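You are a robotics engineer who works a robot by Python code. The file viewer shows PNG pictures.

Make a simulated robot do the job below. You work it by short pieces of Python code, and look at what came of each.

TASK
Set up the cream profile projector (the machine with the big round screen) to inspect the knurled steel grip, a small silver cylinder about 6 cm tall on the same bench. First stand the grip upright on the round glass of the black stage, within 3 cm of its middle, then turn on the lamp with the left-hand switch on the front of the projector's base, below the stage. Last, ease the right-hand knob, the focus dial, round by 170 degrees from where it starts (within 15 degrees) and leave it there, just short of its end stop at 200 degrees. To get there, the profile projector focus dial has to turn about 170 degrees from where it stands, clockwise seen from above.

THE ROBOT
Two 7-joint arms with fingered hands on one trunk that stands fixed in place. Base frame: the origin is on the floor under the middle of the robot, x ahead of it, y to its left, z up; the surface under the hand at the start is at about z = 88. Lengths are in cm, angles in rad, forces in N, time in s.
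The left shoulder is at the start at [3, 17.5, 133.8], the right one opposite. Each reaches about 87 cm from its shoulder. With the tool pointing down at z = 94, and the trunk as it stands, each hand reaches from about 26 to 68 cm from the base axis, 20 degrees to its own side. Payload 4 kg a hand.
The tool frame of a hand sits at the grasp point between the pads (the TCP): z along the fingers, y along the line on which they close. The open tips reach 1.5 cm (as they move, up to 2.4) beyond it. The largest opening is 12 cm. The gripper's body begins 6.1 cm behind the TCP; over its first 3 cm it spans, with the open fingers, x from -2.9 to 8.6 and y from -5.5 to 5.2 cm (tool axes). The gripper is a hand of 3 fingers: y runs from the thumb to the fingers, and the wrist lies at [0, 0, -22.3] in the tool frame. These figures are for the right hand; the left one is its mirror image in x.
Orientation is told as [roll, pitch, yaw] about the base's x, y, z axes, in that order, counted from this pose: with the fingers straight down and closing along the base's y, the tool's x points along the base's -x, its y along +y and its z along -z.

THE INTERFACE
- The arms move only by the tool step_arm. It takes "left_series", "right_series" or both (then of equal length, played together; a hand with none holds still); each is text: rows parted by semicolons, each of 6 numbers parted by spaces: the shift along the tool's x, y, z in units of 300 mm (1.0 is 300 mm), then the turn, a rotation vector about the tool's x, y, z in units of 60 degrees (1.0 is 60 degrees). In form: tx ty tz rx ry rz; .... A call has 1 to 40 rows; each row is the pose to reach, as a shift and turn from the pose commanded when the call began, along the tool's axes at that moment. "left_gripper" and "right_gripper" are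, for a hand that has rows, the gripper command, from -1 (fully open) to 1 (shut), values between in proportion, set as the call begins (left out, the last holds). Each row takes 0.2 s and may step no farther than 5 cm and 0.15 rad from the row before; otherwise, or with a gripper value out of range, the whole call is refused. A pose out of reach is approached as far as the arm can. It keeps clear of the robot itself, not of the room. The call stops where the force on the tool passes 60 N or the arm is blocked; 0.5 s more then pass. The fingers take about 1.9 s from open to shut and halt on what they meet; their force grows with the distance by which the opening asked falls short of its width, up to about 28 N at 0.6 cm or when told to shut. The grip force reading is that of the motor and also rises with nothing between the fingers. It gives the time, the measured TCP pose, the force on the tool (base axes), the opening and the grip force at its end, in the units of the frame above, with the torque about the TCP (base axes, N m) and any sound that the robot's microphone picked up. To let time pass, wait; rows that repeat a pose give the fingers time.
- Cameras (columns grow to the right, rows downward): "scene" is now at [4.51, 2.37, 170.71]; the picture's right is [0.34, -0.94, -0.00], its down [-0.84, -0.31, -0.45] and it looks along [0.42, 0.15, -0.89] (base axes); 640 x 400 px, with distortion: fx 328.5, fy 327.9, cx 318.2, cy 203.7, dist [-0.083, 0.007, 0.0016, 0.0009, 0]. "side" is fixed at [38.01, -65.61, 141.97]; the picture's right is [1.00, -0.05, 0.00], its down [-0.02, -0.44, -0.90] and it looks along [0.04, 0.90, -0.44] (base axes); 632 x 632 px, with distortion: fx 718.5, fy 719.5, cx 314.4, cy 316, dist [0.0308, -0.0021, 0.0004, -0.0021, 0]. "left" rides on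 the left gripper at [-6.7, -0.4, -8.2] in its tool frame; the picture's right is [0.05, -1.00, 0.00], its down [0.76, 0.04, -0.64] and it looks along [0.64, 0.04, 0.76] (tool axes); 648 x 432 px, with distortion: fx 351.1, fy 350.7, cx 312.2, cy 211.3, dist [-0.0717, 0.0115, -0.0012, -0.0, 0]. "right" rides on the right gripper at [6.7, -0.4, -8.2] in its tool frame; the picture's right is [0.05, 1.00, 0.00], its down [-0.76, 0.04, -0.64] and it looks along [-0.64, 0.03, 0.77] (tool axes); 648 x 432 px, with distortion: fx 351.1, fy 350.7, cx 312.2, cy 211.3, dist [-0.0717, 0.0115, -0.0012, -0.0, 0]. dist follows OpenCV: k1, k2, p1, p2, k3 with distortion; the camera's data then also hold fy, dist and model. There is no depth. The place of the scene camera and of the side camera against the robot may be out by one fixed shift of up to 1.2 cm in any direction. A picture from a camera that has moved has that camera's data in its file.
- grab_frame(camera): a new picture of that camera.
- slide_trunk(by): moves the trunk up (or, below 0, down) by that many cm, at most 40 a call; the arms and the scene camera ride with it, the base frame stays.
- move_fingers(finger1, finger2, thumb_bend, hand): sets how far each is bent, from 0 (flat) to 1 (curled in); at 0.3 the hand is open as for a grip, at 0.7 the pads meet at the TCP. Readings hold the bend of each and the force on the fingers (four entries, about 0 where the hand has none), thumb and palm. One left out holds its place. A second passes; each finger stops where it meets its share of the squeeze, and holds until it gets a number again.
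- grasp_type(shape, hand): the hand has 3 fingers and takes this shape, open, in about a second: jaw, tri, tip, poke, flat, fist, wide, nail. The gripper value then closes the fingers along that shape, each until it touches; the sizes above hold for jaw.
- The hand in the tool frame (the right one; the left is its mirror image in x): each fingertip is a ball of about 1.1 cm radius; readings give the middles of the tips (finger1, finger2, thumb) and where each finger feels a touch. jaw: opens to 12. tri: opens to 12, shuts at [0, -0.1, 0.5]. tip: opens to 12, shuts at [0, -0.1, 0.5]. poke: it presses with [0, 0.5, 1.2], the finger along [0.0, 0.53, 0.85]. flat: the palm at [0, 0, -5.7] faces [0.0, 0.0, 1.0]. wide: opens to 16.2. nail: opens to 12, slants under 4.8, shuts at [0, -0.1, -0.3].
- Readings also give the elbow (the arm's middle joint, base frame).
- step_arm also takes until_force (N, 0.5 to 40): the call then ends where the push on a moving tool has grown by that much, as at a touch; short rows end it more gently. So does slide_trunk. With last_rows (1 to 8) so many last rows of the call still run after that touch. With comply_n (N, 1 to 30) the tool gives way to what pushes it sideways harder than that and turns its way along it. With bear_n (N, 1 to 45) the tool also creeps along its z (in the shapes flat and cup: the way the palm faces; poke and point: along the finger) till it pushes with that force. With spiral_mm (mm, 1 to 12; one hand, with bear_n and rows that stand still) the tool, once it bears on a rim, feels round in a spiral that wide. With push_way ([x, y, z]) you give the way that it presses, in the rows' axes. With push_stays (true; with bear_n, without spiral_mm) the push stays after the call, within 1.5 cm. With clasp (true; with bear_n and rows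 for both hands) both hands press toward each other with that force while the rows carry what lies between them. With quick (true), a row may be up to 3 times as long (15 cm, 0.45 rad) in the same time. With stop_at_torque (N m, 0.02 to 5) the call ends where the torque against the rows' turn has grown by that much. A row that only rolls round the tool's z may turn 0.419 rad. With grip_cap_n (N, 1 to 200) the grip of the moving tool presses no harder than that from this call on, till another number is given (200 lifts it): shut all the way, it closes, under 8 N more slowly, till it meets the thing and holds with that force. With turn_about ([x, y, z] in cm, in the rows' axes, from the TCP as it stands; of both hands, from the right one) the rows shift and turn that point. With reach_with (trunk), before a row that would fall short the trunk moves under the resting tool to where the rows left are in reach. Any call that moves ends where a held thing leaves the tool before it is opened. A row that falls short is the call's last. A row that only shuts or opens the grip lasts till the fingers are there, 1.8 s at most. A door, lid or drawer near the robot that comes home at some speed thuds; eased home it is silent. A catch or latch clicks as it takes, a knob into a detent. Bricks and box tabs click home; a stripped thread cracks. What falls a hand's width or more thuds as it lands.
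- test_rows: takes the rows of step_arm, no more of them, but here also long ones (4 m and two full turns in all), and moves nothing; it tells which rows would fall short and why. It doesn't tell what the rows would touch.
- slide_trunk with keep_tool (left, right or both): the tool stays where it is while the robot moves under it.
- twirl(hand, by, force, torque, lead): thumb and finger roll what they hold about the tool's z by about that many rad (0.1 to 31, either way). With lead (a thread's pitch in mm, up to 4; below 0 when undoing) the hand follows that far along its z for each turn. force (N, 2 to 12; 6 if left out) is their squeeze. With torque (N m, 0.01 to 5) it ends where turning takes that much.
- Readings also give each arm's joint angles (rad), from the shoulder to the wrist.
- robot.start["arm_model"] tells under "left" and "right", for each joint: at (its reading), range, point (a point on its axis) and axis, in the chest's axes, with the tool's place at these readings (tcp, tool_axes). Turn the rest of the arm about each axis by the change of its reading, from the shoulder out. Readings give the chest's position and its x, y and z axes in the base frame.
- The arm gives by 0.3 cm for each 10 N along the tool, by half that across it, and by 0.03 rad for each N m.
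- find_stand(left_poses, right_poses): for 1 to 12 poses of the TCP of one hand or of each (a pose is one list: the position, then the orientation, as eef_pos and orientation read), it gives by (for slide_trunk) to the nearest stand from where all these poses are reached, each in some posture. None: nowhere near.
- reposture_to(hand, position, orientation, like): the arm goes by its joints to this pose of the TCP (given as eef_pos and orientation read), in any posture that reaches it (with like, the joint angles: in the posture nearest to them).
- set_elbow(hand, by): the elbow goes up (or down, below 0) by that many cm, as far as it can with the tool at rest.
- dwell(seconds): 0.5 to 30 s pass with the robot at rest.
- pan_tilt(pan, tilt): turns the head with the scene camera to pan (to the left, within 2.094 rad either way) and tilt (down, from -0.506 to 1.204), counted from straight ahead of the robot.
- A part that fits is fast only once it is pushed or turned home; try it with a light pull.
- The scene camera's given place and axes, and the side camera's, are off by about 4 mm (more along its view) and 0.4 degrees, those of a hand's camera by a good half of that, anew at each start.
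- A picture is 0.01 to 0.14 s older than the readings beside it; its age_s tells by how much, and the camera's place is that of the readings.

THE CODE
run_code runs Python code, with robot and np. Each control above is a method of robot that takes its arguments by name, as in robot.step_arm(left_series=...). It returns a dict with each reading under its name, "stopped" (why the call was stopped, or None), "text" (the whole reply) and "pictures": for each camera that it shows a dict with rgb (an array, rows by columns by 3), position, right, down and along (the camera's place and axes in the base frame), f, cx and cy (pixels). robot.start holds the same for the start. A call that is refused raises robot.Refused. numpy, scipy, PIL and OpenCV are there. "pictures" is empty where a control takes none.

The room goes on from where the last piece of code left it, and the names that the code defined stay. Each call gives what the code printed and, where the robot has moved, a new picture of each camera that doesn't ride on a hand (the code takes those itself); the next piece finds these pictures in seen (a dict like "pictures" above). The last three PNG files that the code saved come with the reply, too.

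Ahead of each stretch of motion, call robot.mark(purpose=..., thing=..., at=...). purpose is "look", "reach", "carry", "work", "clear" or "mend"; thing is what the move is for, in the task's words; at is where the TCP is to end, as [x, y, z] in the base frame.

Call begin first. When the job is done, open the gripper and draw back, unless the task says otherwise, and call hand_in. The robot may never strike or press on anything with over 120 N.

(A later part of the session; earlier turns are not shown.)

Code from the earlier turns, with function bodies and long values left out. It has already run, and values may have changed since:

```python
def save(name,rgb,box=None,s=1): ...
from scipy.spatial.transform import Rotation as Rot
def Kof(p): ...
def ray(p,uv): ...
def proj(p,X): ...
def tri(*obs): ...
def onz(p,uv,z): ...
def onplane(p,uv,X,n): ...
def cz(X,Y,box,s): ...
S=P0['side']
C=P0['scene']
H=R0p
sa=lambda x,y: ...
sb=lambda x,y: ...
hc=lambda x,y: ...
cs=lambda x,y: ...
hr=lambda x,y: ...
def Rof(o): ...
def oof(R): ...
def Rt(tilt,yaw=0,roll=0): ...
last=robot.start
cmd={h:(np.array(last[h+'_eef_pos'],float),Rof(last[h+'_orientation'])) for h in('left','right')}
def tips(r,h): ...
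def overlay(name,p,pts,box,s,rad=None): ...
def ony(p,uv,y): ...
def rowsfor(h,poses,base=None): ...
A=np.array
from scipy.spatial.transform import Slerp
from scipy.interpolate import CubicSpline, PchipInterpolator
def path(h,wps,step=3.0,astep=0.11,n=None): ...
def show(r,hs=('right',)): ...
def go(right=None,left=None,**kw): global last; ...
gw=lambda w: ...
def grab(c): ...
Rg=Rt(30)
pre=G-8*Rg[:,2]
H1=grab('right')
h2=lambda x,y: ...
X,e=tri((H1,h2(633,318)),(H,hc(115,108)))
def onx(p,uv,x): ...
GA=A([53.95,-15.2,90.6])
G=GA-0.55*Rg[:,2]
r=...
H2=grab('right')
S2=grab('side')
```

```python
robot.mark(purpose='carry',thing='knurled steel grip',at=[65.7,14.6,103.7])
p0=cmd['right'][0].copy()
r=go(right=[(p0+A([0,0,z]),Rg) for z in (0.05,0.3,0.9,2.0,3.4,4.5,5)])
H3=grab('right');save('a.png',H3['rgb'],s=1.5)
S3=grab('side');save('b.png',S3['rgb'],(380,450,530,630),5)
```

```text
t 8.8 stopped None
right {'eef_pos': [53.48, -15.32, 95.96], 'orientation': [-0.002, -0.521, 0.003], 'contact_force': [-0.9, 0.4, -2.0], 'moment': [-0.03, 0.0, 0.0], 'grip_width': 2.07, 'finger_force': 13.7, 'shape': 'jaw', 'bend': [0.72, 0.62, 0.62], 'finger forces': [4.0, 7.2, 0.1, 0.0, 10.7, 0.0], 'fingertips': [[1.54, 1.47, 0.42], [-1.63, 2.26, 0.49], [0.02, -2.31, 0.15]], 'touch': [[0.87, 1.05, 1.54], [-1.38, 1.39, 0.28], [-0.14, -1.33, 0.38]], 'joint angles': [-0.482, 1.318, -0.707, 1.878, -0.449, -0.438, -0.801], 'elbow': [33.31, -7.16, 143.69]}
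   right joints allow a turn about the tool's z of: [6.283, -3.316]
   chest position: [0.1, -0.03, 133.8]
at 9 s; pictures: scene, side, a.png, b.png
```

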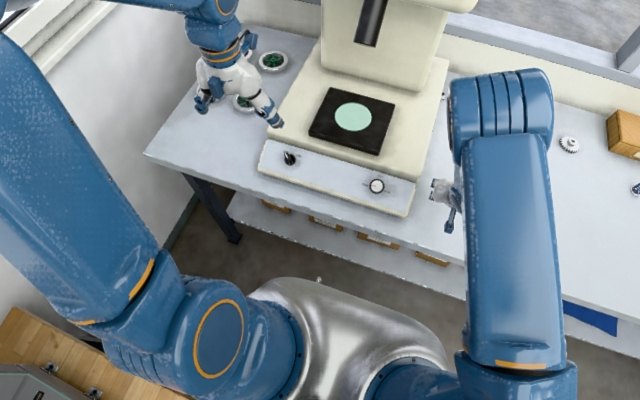

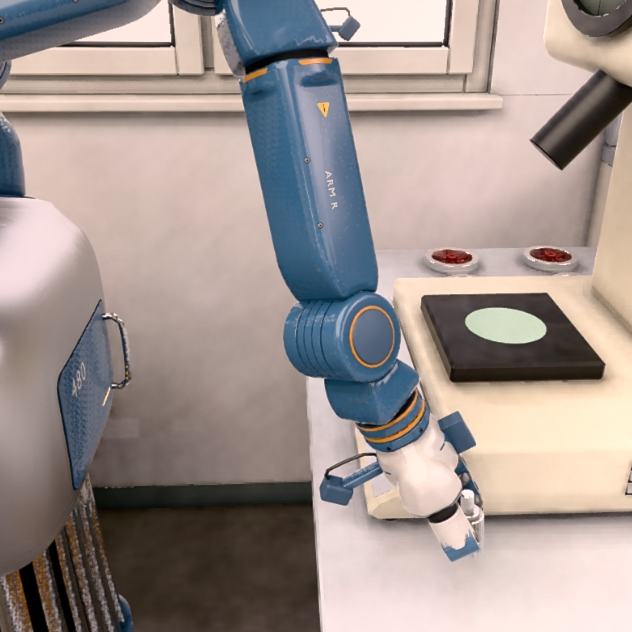

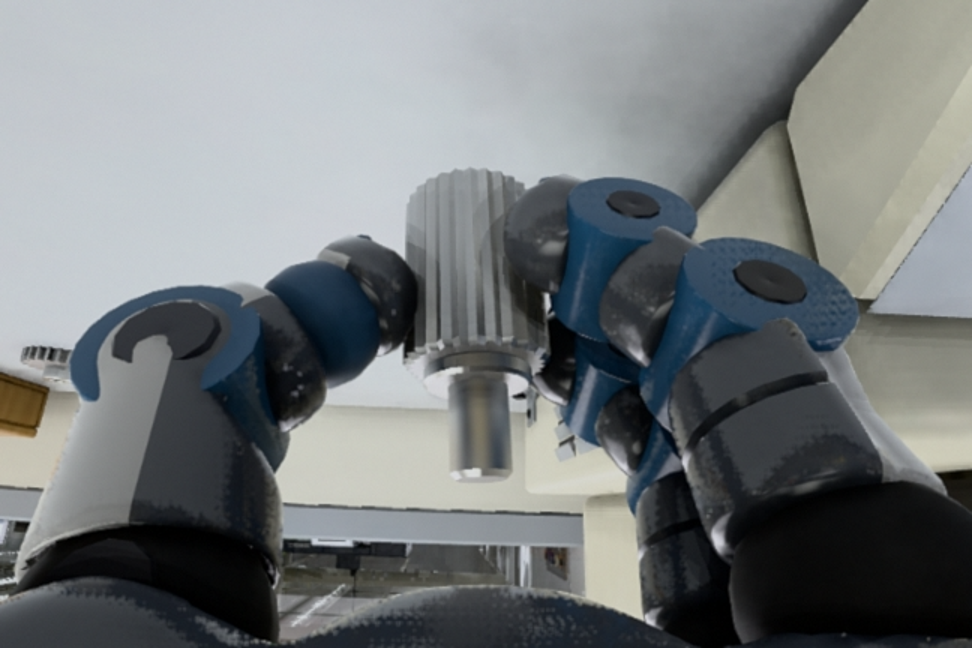

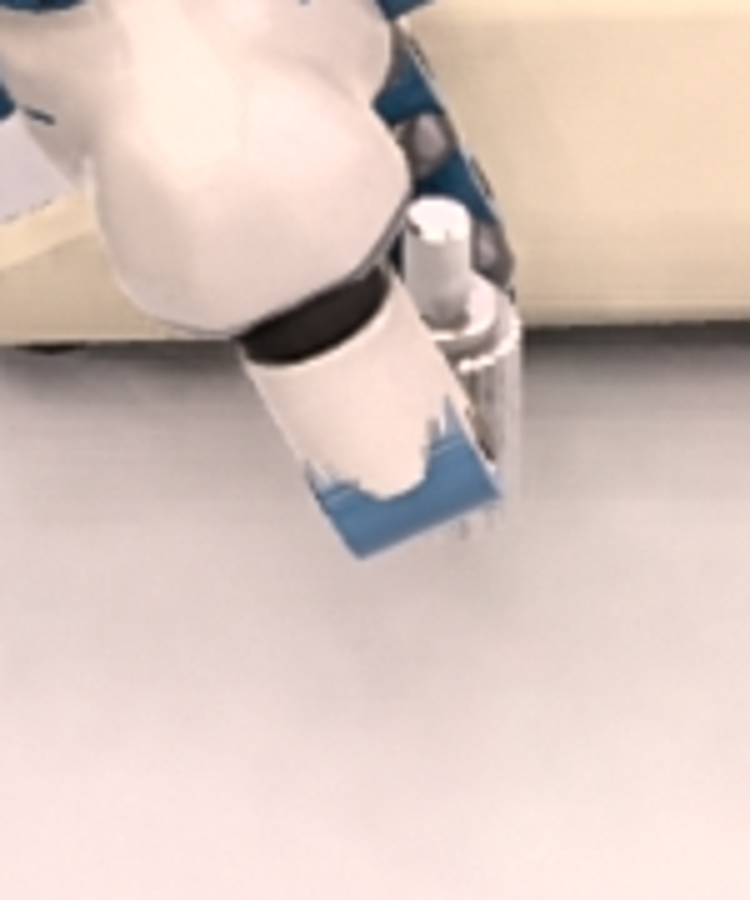

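```python
Rp=Rt(34,20)
Rp=Rot.from_rotvec(np.radians(2)*A([np.cos(np.radians(20)),np.sin(np.radians(20)),0])).as_matrix()@Rp
hov=A([65.55,14.5,105.6])
ps=path('right',[(A([54.0,-14.0,104.5]),Rt(31,2)),(A([58.5,-2,108.]),Rt(33,10)),(A([64.5,12,107.2]),Rp),(hov,Rp)],step=2.8)
print(len(ps),robot.test_rows(right_series=rowsfor('right',ps))['text'])
r=go(right=ps)
H4=grab('right');save('a.png',H4['rgb'],s=1.5)
S4=grab('side');save('b.png',S4['rgb'],(430,230,580,360),6)
```

```text
17 every row is in reach
right fingertips at the last pose, as now bent (base frame): [[64.0, 15.5, 104.4], [66.3, 17.0, 106.2], [66.4, 12.3, 105.4]]
t 12.7 stopped None
right {'eef_pos': [65.62, 14.44, 105.48], 'orientation': [0.04, -0.594, 0.324], 'contact_force': [1.0, -0.1, -2.6], 'moment': [-0.02, 0.03, -0.02], 'grip_width': 2.11, 'finger_force': 13.8, 'shape': 'jaw', 'bend': [0.73, 0.63, 0.62], 'finger forces': [3.1, 9.1, 0.0, 0.1, 11.0, 0.0], 'fingertips': [[1.48, 1.46, 0.28], [-1.6, 2.23, 0.45], [-0.02, -2.24, 0.15]], 'touch': [[0.9, 0.98, 1.44], [-1.44, 1.48, 0.32], [-0.19, -1.42, 0.36]], 'joint angles': [-0.492, 1.382, -0.157, 1.08, -0.642, 0.286, -0.923], 'elbow': [32.57, -4.21, 141.71]}
   right joints allow a turn about the tool's z of: [5.061, -2.443]
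   chest position: [0.11, -0.01, 133.8]
at 13 s; pictures: scene, side, a.png, b.png
```

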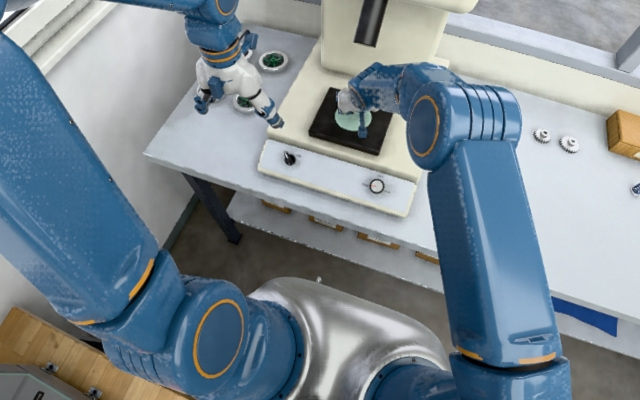

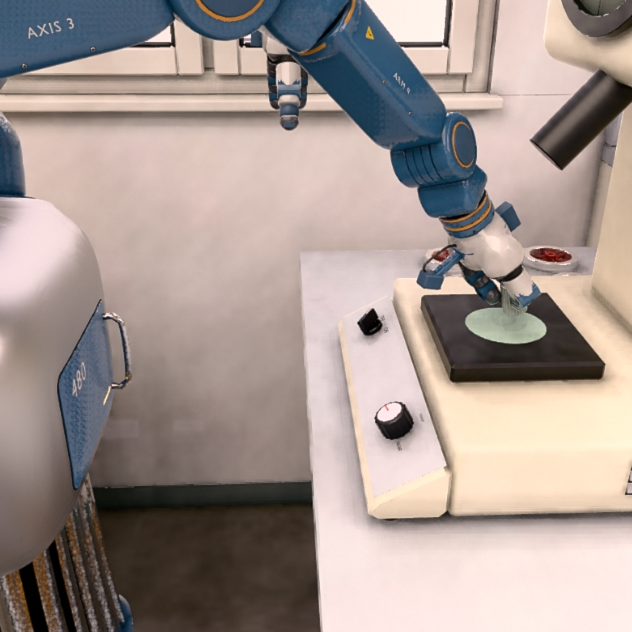

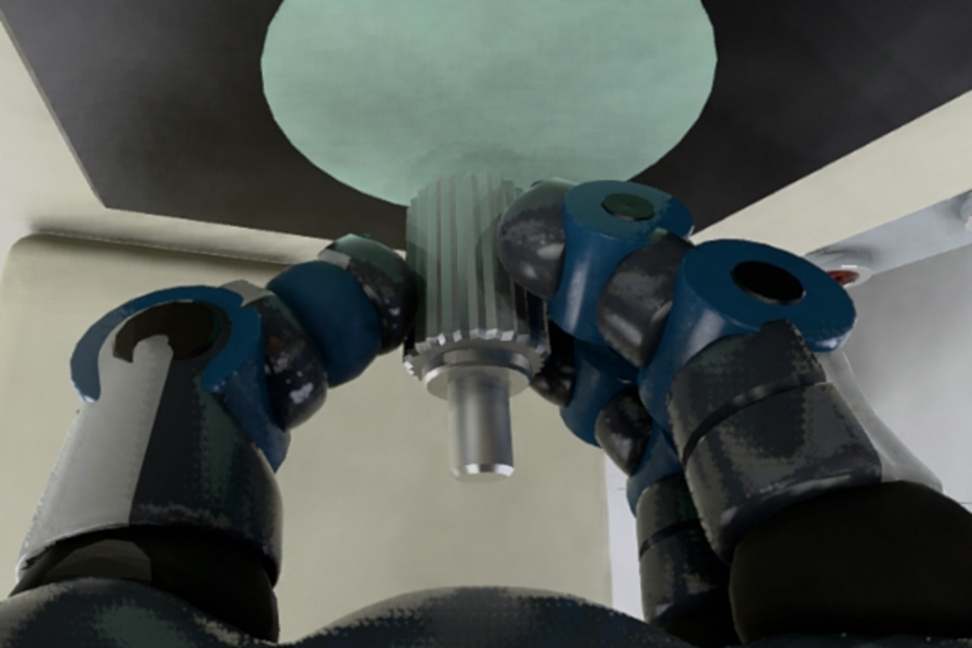

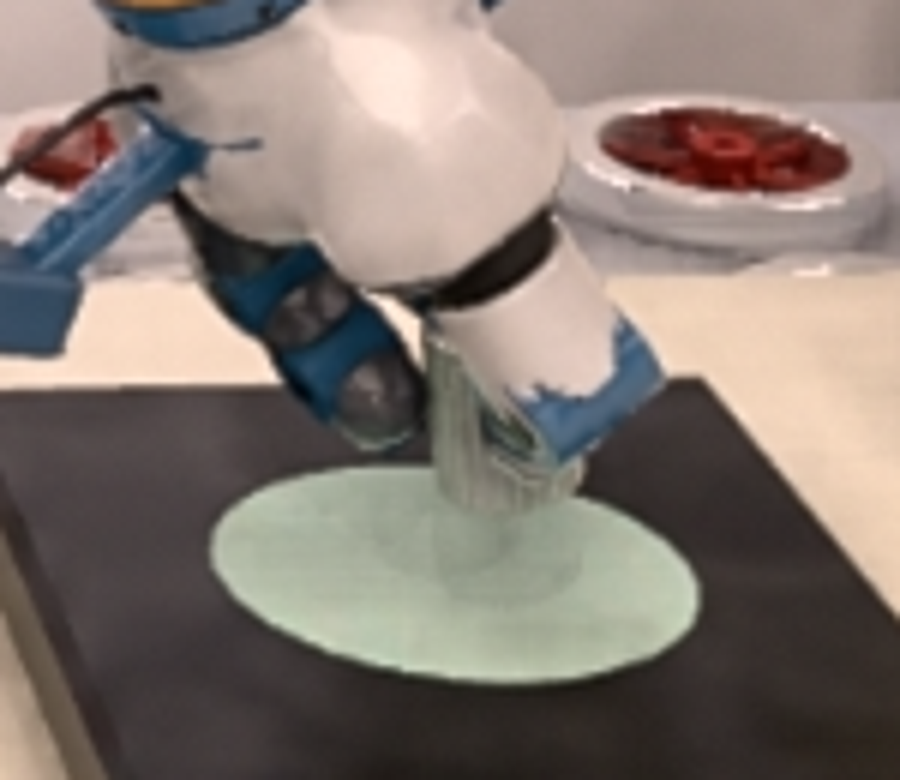

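```python
from scipy.optimize import least_squares
s4=lambda x,y:cz(x,y,(430,230),6)
def circ(c,a,r,n=60):
    u=np.cross(a,[0,1,0]);u/=np.linalg.norm(u);v=np.cross(a,u);t=np.linspace(0,2*np.pi,n)
    return c+r*(np.outer(np.cos(t),u)+np.outer(np.sin(t),v))
def axis(q): a=A([q[3],q[4],1.]);return a/np.linalg.norm(a)
def dline(p,uv,c,a):
    o,d=ray(p,uv);n=np.cross(d,a);return abs((c-o)@n)/np.linalg.norm(n)
def dcirc(p,uv,c,a,r): return np.linalg.norm(onplane(p,uv,c,a)-c)-r
def dpt(p,uv,X):
    o,d=ray(p,uv);return np.cross(X-o,d)
def res(q):
    c=q[:3];a=axis(q);sh=q[5:8]
    Ss=dict(S4);Ss['position']=S4['position']+sh
    e=list(dpt(H4,hr(483,473),c+6.08*a))
    e+=[dline(H4,hr(407,215),c,a)-1.5,dline(H4,hr(403,360),c,a)-1.5,dline(H4,hr(551,358),c,a)-1.5]
    e+=[.5*dcirc(H4,hr(470,174),c,a,1.5),.5*dcirc(H4,hr(475,331),c+3.9*a,a,1.5)]
    e+=[dline(Ss,s4(427,335),c,a)-1.5,dline(Ss,s4(437,470),c,a)-1.5,dline(Ss,s4(584,468),c,a)-1.5,.5*dcirc(Ss,s4(505,515),c,a,1.5)]
    return np.r_[e,sh*0.15]
o=least_squares(res,[66.3,14.7,102.8,0,0,0,0,0]);print(o.x,np.degrees(o.x[3:5]),o.fun)
qg=o.x
pts=[hr(262,70),hr(717,60),hr(300,157),hr(380,200),hr(650,175),hr(700,115),hr(282,5),hr(703,5)]
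for z in(100.5,100.75,101):
    Q=A([onz(H4,u,z) for u in pts]);oo=least_squares(lambda c:np.linalg.norm(Q[:,:2]-c[:2],axis=1)-c[2],[66,14.7,5]);print(z,oo.x)
print(onz(S4,s4(210,548),100.95),onz(S4,s4(700,597),100.95))
```

```text
[ 66.8   14.86 102.7   -0.21  -0.05  -0.2   -0.15  -0.32] [-12.03  -2.79] [ 0.01 -0.02  0.02  0.01  0.02  0.02 -0.04  0.05 -0.04 -0.   -0.04 -0.01 -0.03 -0.02 -0.05]
100.5 [66.05 15.02  5.18]
100.75 [65.74 14.87  5.02]
101 [65.43 14.73  4.86]
[ 61.07  16.16 100.95] [ 70.75  13.42 100.95]
at 13 s; pictures: none, as the robot has not moved
```

```python
a=axis(qg);c=qg[:3]
rv=np.cross(a,[0,0,1]);rv=rv/np.linalg.norm(rv)*np.arccos(a[2])
Q=Rot.from_rotvec(rv).as_matrix()
pm=A(last['right_eef_pos'])
off=Q@(pm-c);Rq=Q@cmd['right'][1]
print(off,np.degrees(oof(Rq)))
tg=A([65.75,14.85,100.75])
ps=path('right',[(tg+off+A([0,0,0.8]),Rq)],step=1.0,astep=0.06)
ps+=[(tg+off+A([0,0,z]),Rq) for z in (0.55,0.35,0.2,0.05,-0.1,-0.25,-0.4,-0.55)]
print(robot.test_rows(right_series=rowsfor('right',ps))['text'])
robot.mark(purpose='carry',thing='knurled steel grip',at=list(map(float,tg+off)))
r=go(right=ps,until_force=3)
H5=grab('right');save('a.png',H5['rgb'],s=1.5)
S5=grab('side');save('b.png',S5['rgb'],(410,230,580,360),6)
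```

```text
[-0.59 -0.28  2.98] [  3.68 -21.87  18.05]
every row is in reach
right fingertips at the last pose, as now bent (base frame): [[63.4, 15.5, 102.4], [66.0, 17.1, 103.5], [65.9, 12.5, 102.9]]
t 15.8 stopped stopped in row 13 (right hand): the force on the tool changed by as much as was asked; the commanded pose now lies on the row's line, as far along as the tool got
right {'eef_pos': [65.1, 14.53, 103.7], 'orientation': [0.065, -0.379, 0.315], 'contact_force': [-0.3, 0.5, -0.9], 'moment': [-0.05, 0.02, -0.01], 'grip_width': 2.05, 'finger_force': 13.8, 'shape': 'jaw', 'bend': [0.73, 0.63, 0.62], 'finger forces': [3.0, 9.2, 0.1, 0.0, 10.4, 0.0], 'fingertips': [[1.54, 1.36, 0.41], [-1.6, 2.23, 0.45], [-0.02, -2.24, 0.15]], 'touch': [[0.74, 0.96, 1.28], [-1.45, 1.39, 0.24], [-0.23, -1.39, 0.42]], 'joint angles': [-0.37, 1.513, 0.08, 0.75, -0.56, 0.686, -1.187], 'elbow': [34.12, -5.13, 136.46]}
   right joints allow a turn about the tool's z of: [4.712, -1.92]
   chest position: [0.09, -0.01, 133.8]
   stopped in row 13 (right hand): the force on the tool changed by as much as was asked; the commanded pose now lies on the row's line, as far along as the tool got
at 16 s; pictures: scene, side, a.png, b.png
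```

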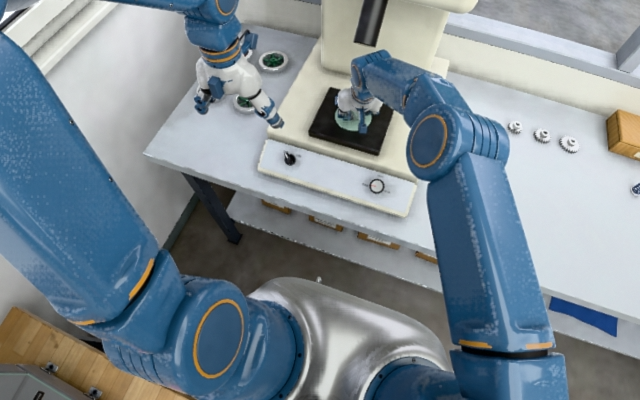

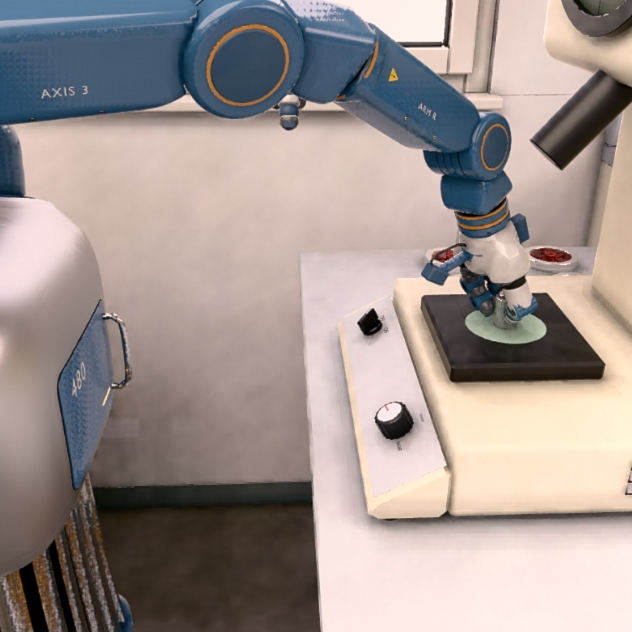

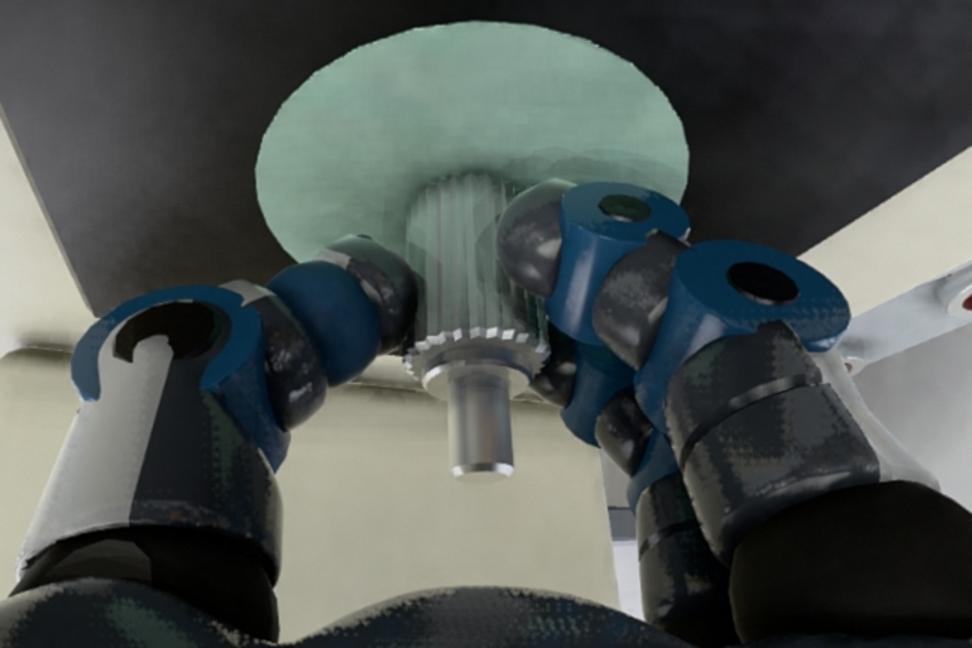

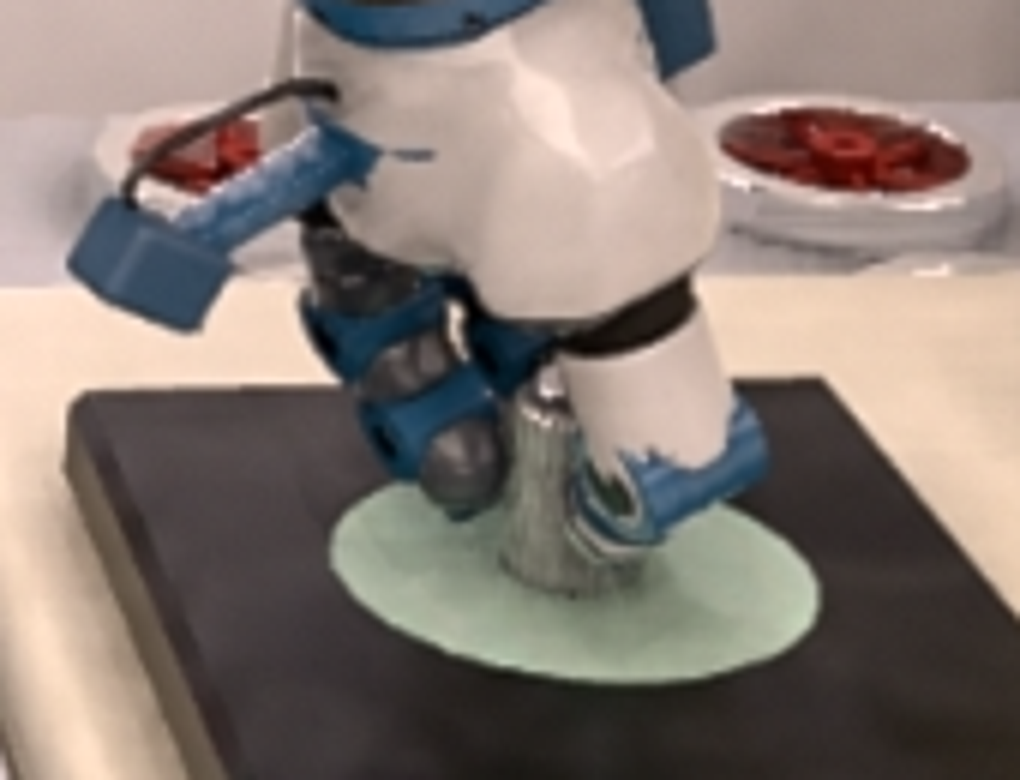

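```python
robot.mark(purpose='clear',thing='knurled steel grip',at=list(map(float,cmd['right'][0])))
r=go(right=[cmd['right']],right_gripper=gw(6.5))
H6=grab('right');save('a.png',H6['rgb'],s=1.5)
cc=lambda x,y:cz(x,y,(270,135),16)
th=np.radians(27.5);N=A([-np.sin(th),0,np.cos(th)]);U=A([np.cos(th),0,np.sin(th)]);Yv=A([0,1.,0])
PP=A([50.6,14.7,93.83])
def pc(X): X=X-PP;return A([X@U,X@Yv+14.7,X@N])
for nm,X in dict(tip=tri((S,sa(283,171)),(C,cc(238,285))),rear=tri((S,sa(200,254)),(C,cc(305,465))),line_in=tri((S,sa(247,203)),(C,cc(283,372)))).items(): print(nm,X,pc(X[0]))
print('disc',pc(onplane(C,cc(322,398),PP+0.3*N,N)),'ON',pc(onplane(S,sa(366,300),PP,N)),'OFF',pc(onplane(S,sa(343,228),PP,N)))
print('knob',pc(A([49.56,2.76,96.4])),'SHARP',pc(A([53.33,2.7,95.65])),'NEAR',pc(A([50.34,-.24,93.9])))
save('b.png',S['rgb'],(350,300,400,345),20)
```

```text
t 17.3 stopped None
right {'eef_pos': [65.15, 14.54, 103.65], 'orientation': [0.065, -0.38, 0.313], 'contact_force': [-0.2, -0.9, -0.3], 'mean force': [-0.03, -0.07, 0.25], 'moment': [-0.02, -0.03, -0.02], 'grip_width': 6.42, 'finger_force': 0.1, 'shape': 'jaw', 'bend': [0.49, 0.49, 0.48], 'finger forces': [0.1, 0.1, 0.0, 0.0, 0.0, 0.0], 'fingertips': [[1.43, 4.13, 0.47], [-1.57, 4.27, 0.46], [-0.01, -4.37, 0.31]], 'joint angles': [-0.37, 1.517, 0.08, 0.745, -0.56, 0.686, -1.189], 'elbow': [34.27, -5.43, 136.56]}
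   right joints allow a turn about the tool's z of: [4.712, -1.92]
   chest position: [0.09, -0.01, 133.8]
tip (array([50.82, 29.23, 96.85]), [0.06, 0.06]) [ 1.59 29.23  2.57]
rear (array([48.57, 27.14, 95.64]), [0.01, 0.01]) [-0.97 27.14  2.54]
line_in (array([49.72, 27.94, 96.55]), [0.05, 0.05]) [ 0.48 27.94  2.82]
disc [ 0.37 27.86  0.3 ] ON [ 2.13 26.13 -0.  ] OFF [ 2.09 30.1  -0.  ]
knob [0.26 2.76 2.76] SHARP [3.26 2.7  0.35] NEAR [-0.2  -0.24  0.18]
at 17 s; pictures: scene, side, a.png, b.png
```

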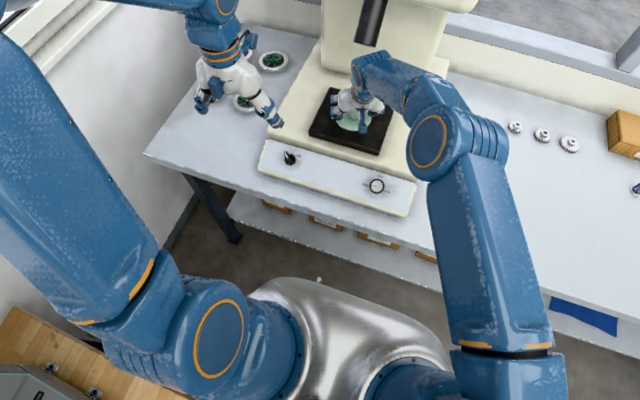

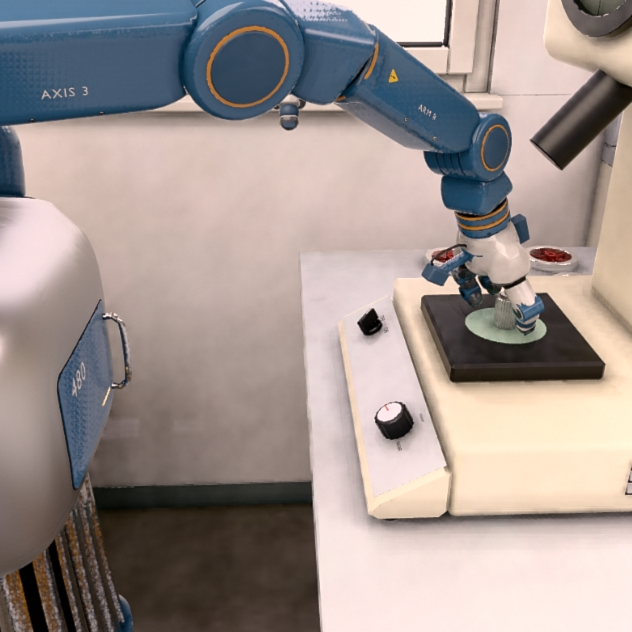

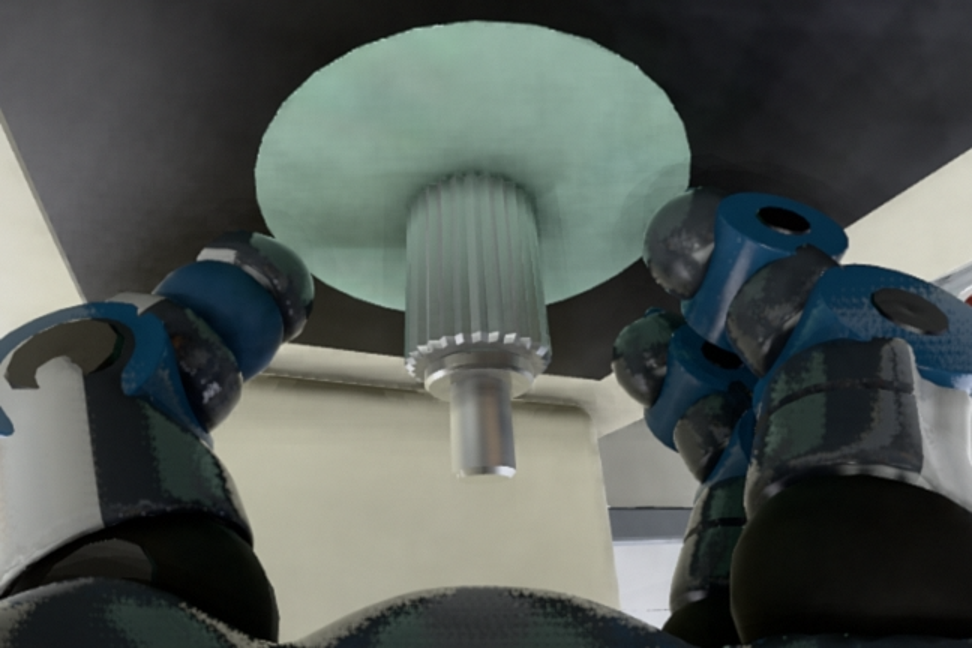

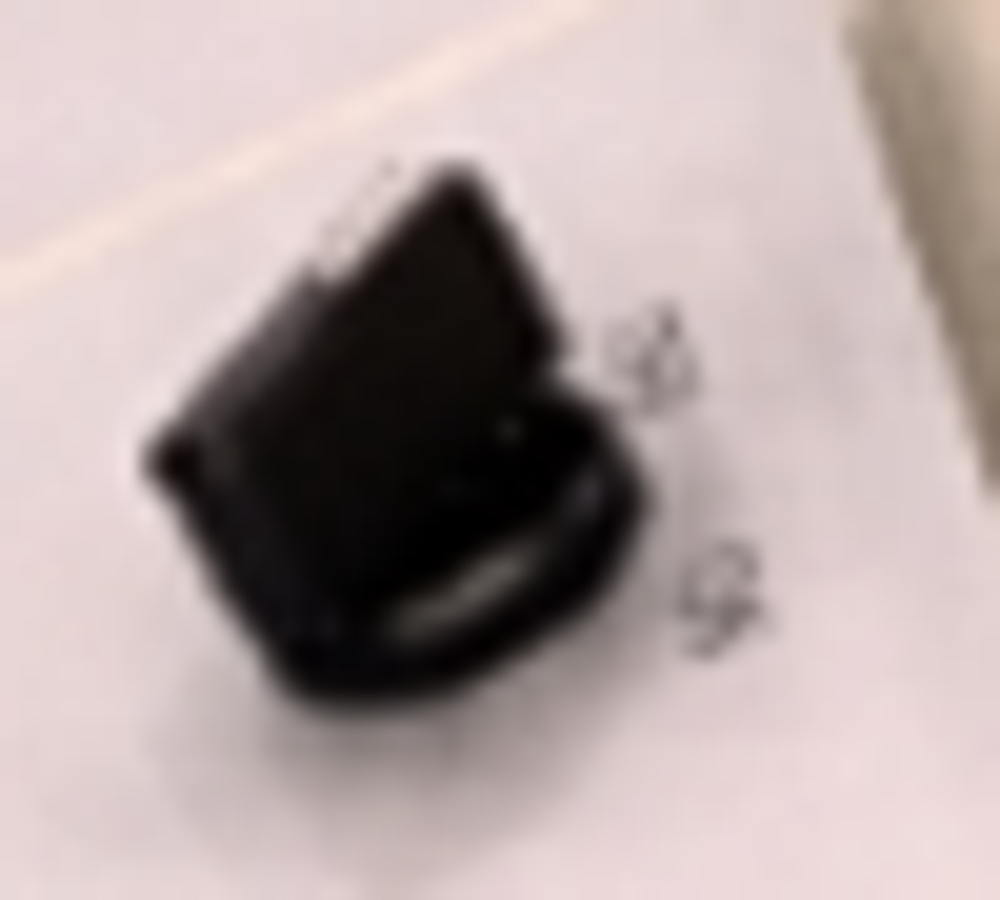

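```python
def pw(u,y,n): return PP+u*U+(y-14.7)*Yv+n*N
p0,R0_=cmd['right']
back=A([-np.cos(np.radians(18)),-np.sin(np.radians(18)),0])
Rd=Rt(27.5)
dh=pw(0.2,2.8,10.5)
sh=pw(0.15,27.95,9.5)
pr=path('right',[(p0+3*back+A([0,0,3.2]),R0_),(p0+8*back+A([0,0,5.5]),Rt(25,13)),(A([49,5,107.5]),Rt(27.5,3)),(dh,Rd)],step=2.6,n=16)
pl=path('left',[(pw(-1.0,28.5,19),Rt(20,0,-28)),(sh,Rt(27.5,0,-42))],n=16)
print(robot.test_rows(right_series=rowsfor('right',pr),left_series=rowsfor('left',pl))['text'])
robot.mark(purpose='reach',thing='left-hand lamp switch',at=list(map(float,pw(0.15,27.95,2.5))))
r=go(right=pr,left=pl,left_gripper=gw(3.8))
HD1=grab('right');save('a.png',HD1['rgb'],s=2)
LS1=grab('left');save('b.png',LS1['rgb'],s=2)
```

```text
every row is in reach
left fingertips at the last pose, as now bent (base frame): [[43.3, 34.2, 100.3], [41.3, 32.2, 99.2], [50.7, 22.6, 104.3]]
right fingertips at the last pose, as now bent (base frame): [[44.9, 7.0, 102.1], [47.5, 7.1, 103.5], [46.1, -1.6, 102.9]]
t 21.0 stopped None
right {'eef_pos': [46.0, 2.88, 103.27], 'orientation': [0.003, -0.479, -0.001], 'contact_force': [0.2, -0.3, -0.4], 'moment': [-0.01, 0.03, 0.03], 'grip_width': 6.47, 'finger_force': 0.1, 'shape': 'jaw', 'bend': [0.49, 0.48, 0.48], 'finger forces': [0.1, 0.0, 0.0, 0.0, 0.1, 0.0], 'fingertips': [[1.53, 4.28, 0.45], [-1.6, 4.33, 0.39], [0.01, -4.53, 0.25]], 'joint angles': [-1.061, 1.272, -0.7, 2.028, -0.475, -0.19, -0.335], 'elbow': [21.06, 5.43, 149.9]}
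left {'eef_pos': [46.3, 27.93, 102.41], 'orientation': [-0.332, -0.348, 0.79], 'contact_force': [1.4, 1.0, -0.1], 'moment': [0.02, 0.01, 0.02], 'grip_width': 3.77, 'finger_force': 0.1, 'shape': 'jaw', 'bend': [0.57, 0.57, 0.57], 'finger forces': [0.1, 0.0, 0.0, 0.0, 0.0, 0.1], 'fingertips': [[-1.49, 2.97, 0.55], [1.49, 2.89, 0.52], [-0.02, -3.04, 0.28]], 'joint angles': [-0.03, 0.834, -0.496, 2.159, -0.433, -0.387, 2.454], 'elbow': [29.87, 25.17, 152.33]}
   left joints allow a turn about the tool's z of: [1.222, -3.316]
   right joints allow a turn about the tool's z of: [6.283, -1.222]
   chest position: [0.08, -0.03, 133.85]
at 21 s; pictures: scene, side, a.png, b.png
```

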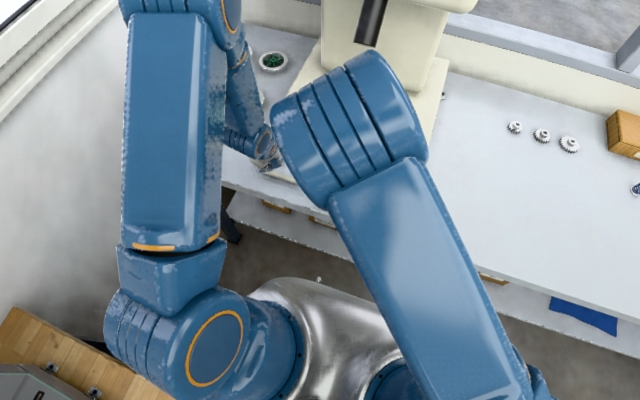

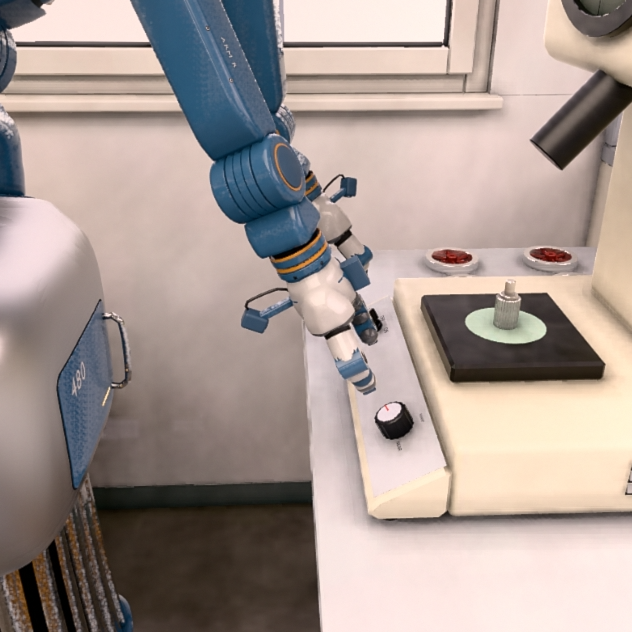

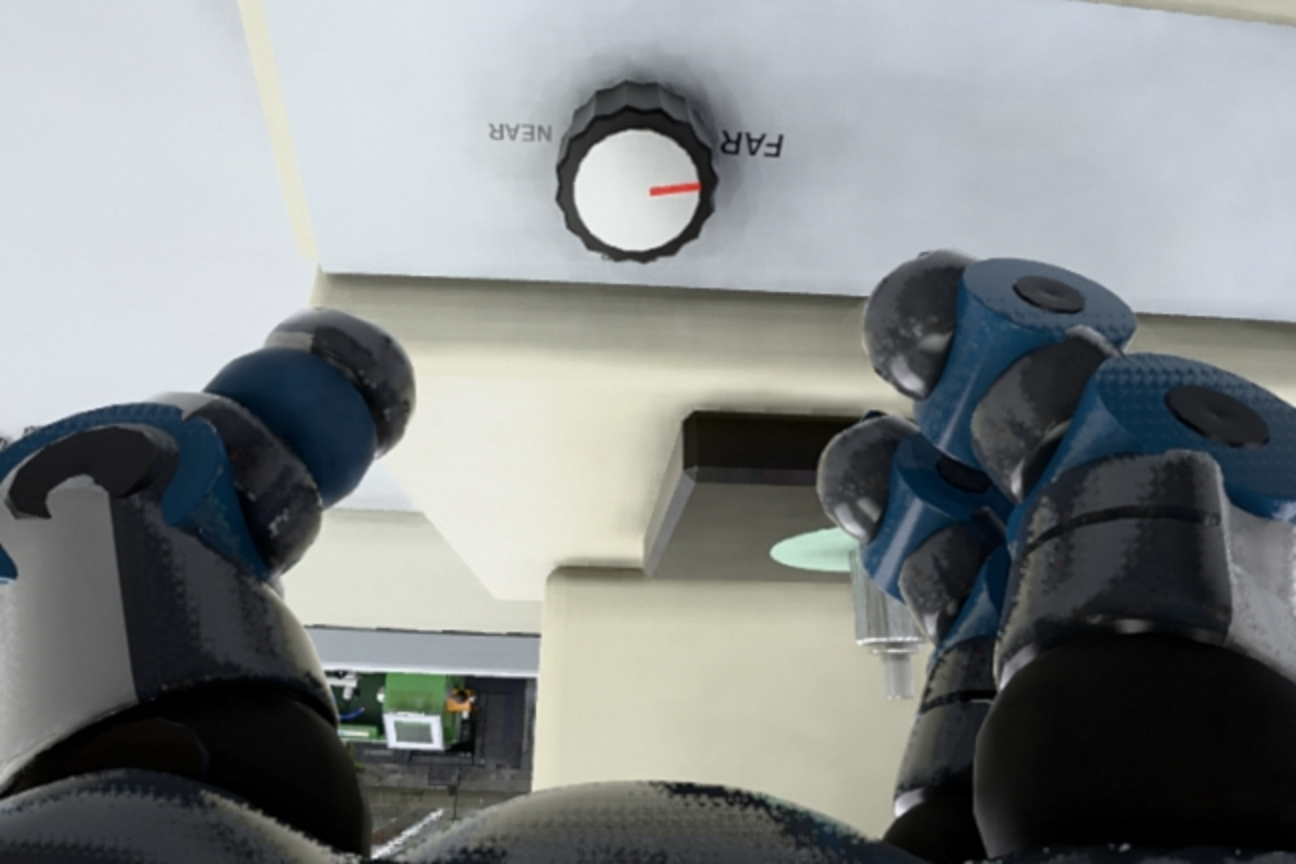

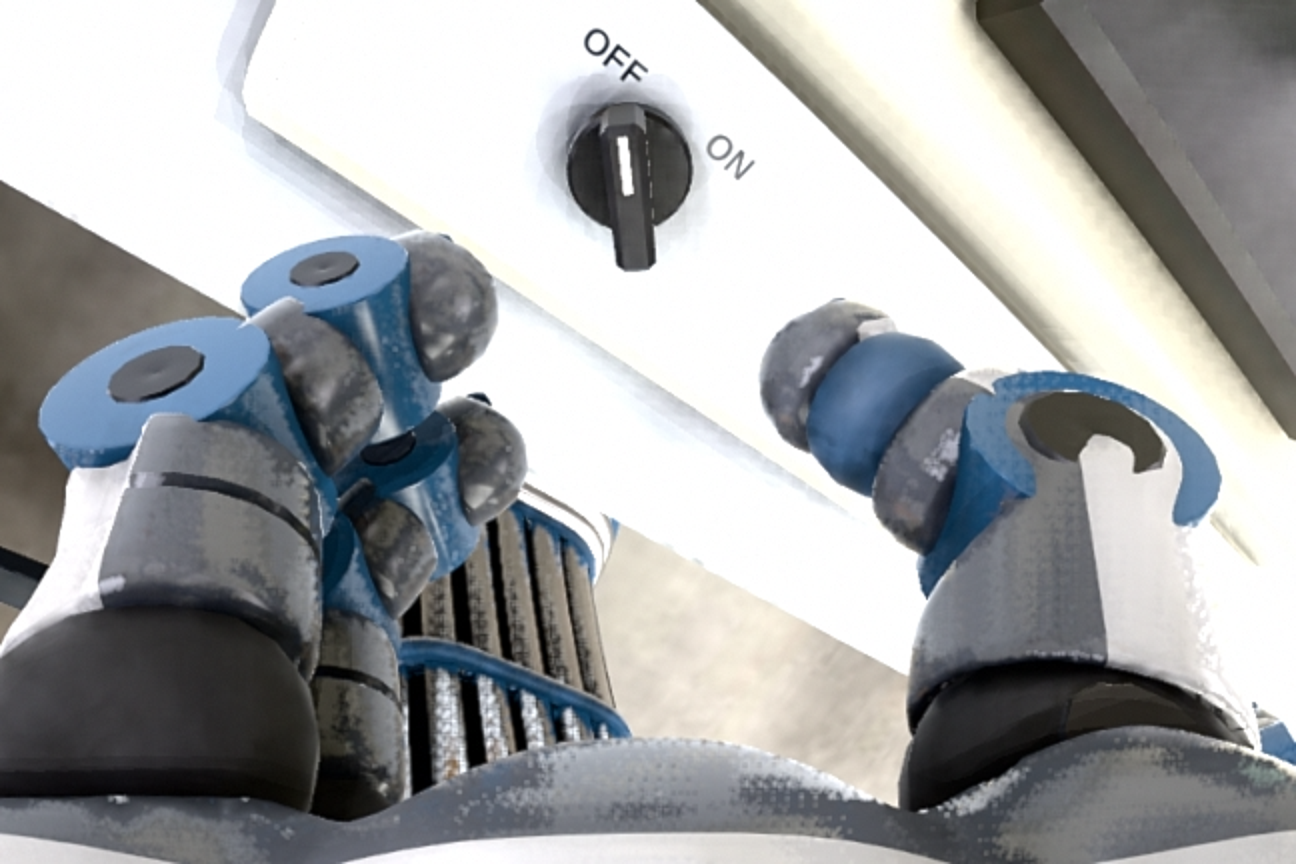

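```python
save('a.png',LS1['rgb'],(265,0,395,150),7)
save('b.png',HD1['rgb'],(235,25,405,150),7)
sz=lambda x,y:cz(x,y,(350,300),20)
print('line in',*(lambda t:(pc(t[0]),t[1]))(tri((LS1,h2(628,194)),(S,sz(330,275)),(C,cc(283,372)))))
print('tip',*(lambda t:(pc(t[0]),t[1]))(tri((LS1,h2(624,128)),(S,sz(430,160)),(C,cc(238,285)))))
print('ON',*(lambda t:(pc(t[0]),t[1]))(tri((LS1,h2(730,157)),(S,sz(722,598)),(H,hc(1171,150)))))
for n in(0.2,0.5): print('disc',n,[pc(onplane(LS1,h2(*u),PP+n*N,N)) for u in[(567,168),(692,168),(629,168)]])
for n in(2.5,2.8): print('fin',n,[pc(onplane(LS1,h2(*u),PP+n*N,N)) for u in[(623,125),(637,270),(624,138),(628,194),(607,180),(648,180)]])
print([pc(onplane(LS1,h2(*u),PP+.1*N,N)) for u in[(615,55),(730,157)]])
t=tri((HD1,h2(637,191)),(S,sa(387,790)),(H,hc(643,20)));print('knob',pc(t[0]),t[1])
t=tri((HD1,h2(651,192)),(S,sa(378,783)),(H,hc(653,18)));print('knob line in',pc(t[0]),t[1])
t=tri((HD1,h2(520,131)),(S,sa(445,995)),(H,hc(535,22)));print('NEAR',pc(t[0]),t[1])
t=tri((HD1,h2(325,272)),(S,(445,467)),(H,hc(361,138)));print('panel BR',pc(t[0]),t[1])
```

```text
line in [ 0.51 28.21  2.56] [0.14, 0.12, 0.2]
tip [ 1.59 29.29  2.61] [0.07, 0.12, 0.08]
ON [ 2.01 26.2  -0.13] [0.12, 0.15, 0.25]
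disc 0.2 [array([-0.62, 29.38,  0.2 ]), array([ 1.36, 26.93,  0.2 ]), array([ 0.36, 28.16,  0.2 ])]
disc 0.5 [array([-0.52, 29.43,  0.5 ]), array([ 1.43, 27.02,  0.5 ]), array([ 0.44, 28.23,  0.5 ])]
fin 2.5 [array([ 1.65, 29.38,  2.5 ]), array([-0.8 , 26.97,  2.5 ]), array([ 1.45, 29.19,  2.5 ]), array([ 0.54, 28.34,  2.5 ]), array([ 0.49, 28.9 ,  2.5 ]), array([ 1.07, 28.19,  2.5 ])]
fin 2.8 [array([ 1.72, 29.43,  2.8 ]), array([-0.68, 27.07,  2.8 ]), array([ 1.53, 29.25,  2.8 ]), array([ 0.63, 28.41,  2.8 ]), array([ 0.59, 28.97,  2.8 ]), array([ 1.15, 28.27,  2.8 ])]
[array([ 2.2 , 30.07,  0.1 ]), array([ 2.16, 26.35,  0.1 ])]
knob [0.11 2.96 2.48] [0.15, 0.2, 0.06]
knob line in [0.03 3.27 2.54] [0.09, 0.14, 0.06]
NEAR [-0.38 -0.08 -0.08] [0.12, 0.2, 0.09]
panel BR [ 3.94 -6.18 -0.34] [0.03, 0.03, 0.04]
at 21 s; pictures: a.png, b.png
```

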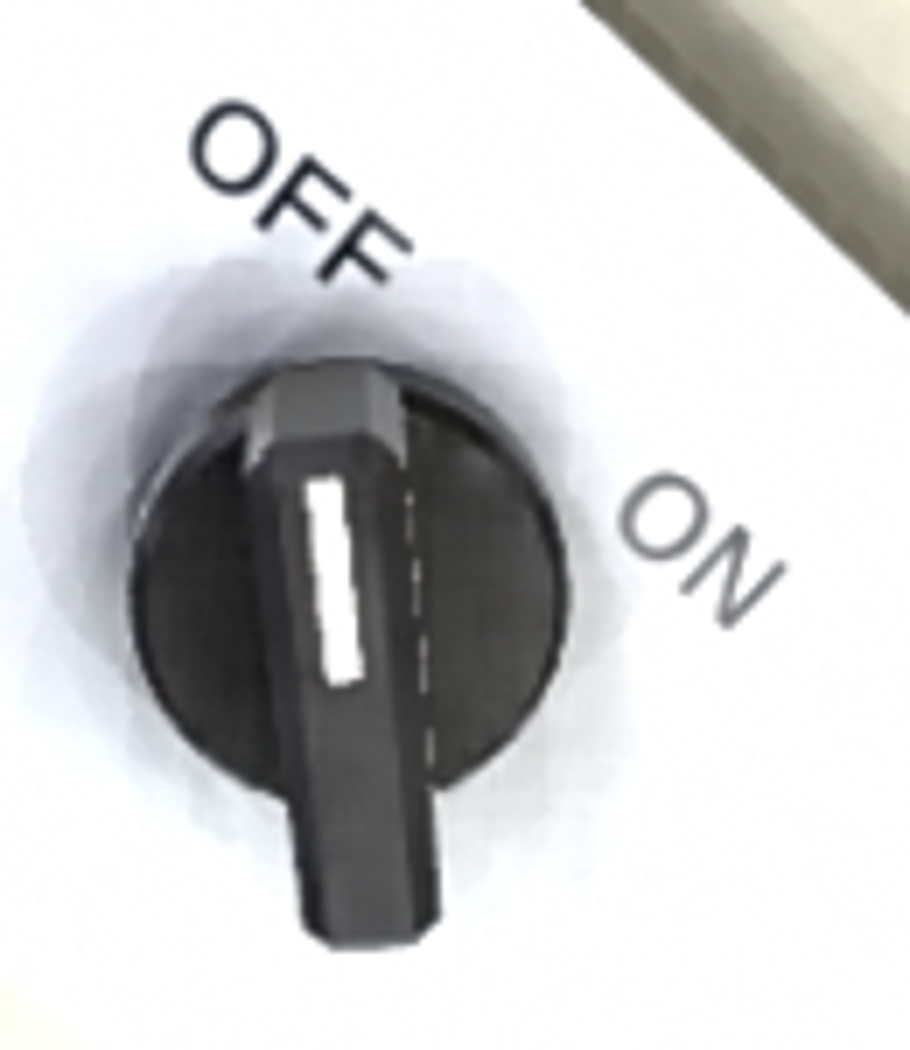

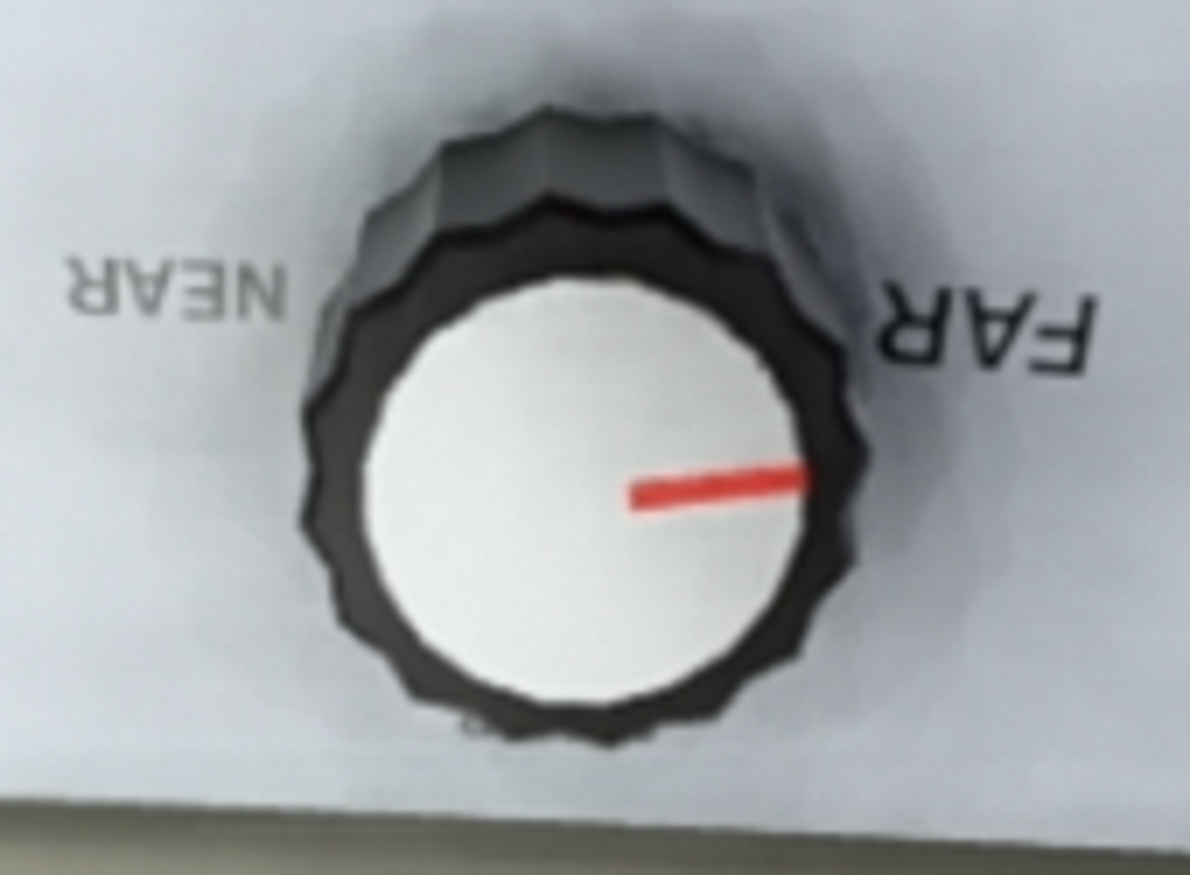

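```python
SW=pw(0.3,28.15,2.35)
robot.mark(purpose='reach',thing='left-hand lamp switch',at=list(map(float,SW)))
r=go(left=path('left',[(SW,Rt(27.5,0,-45))],step=2.0))
LS2=grab('left')
overlay('a.png',LS2,list(tips(r,'left'))+[pw(0.3,28.15,2.45),pw(0.3,28.15,0.3)],(100,60,540,380),3,1.1)
```

```text
t 22.7 stopped None
left {'eef_pos': [49.78, 28.31, 96.03], 'orientation': [-0.35, -0.333, 0.84], 'contact_force': [0.8, 0.2, 0.0], 'moment': [0.02, 0.04, -0.02], 'grip_width': 3.77, 'finger_force': 0.0, 'shape': 'jaw', 'bend': [0.57, 0.57, 0.57], 'finger forces': [0.1, 0.1, 0.0, 0.0, 0.0, 0.0], 'fingertips': [[-1.49, 2.97, 0.55], [1.49, 2.89, 0.52], [-0.02, -3.04, 0.28]], 'joint angles': [0.058, 1.033, -0.435, 1.946, -0.417, -0.389, 2.515], 'elbow': [33.04, 25.49, 145.9]}
   left joints allow a turn about the tool's z of: [1.396, -3.316]
   chest position: [0.07, 0.06, 133.77]
at 23 s; pictures: scene, side, a.png
```

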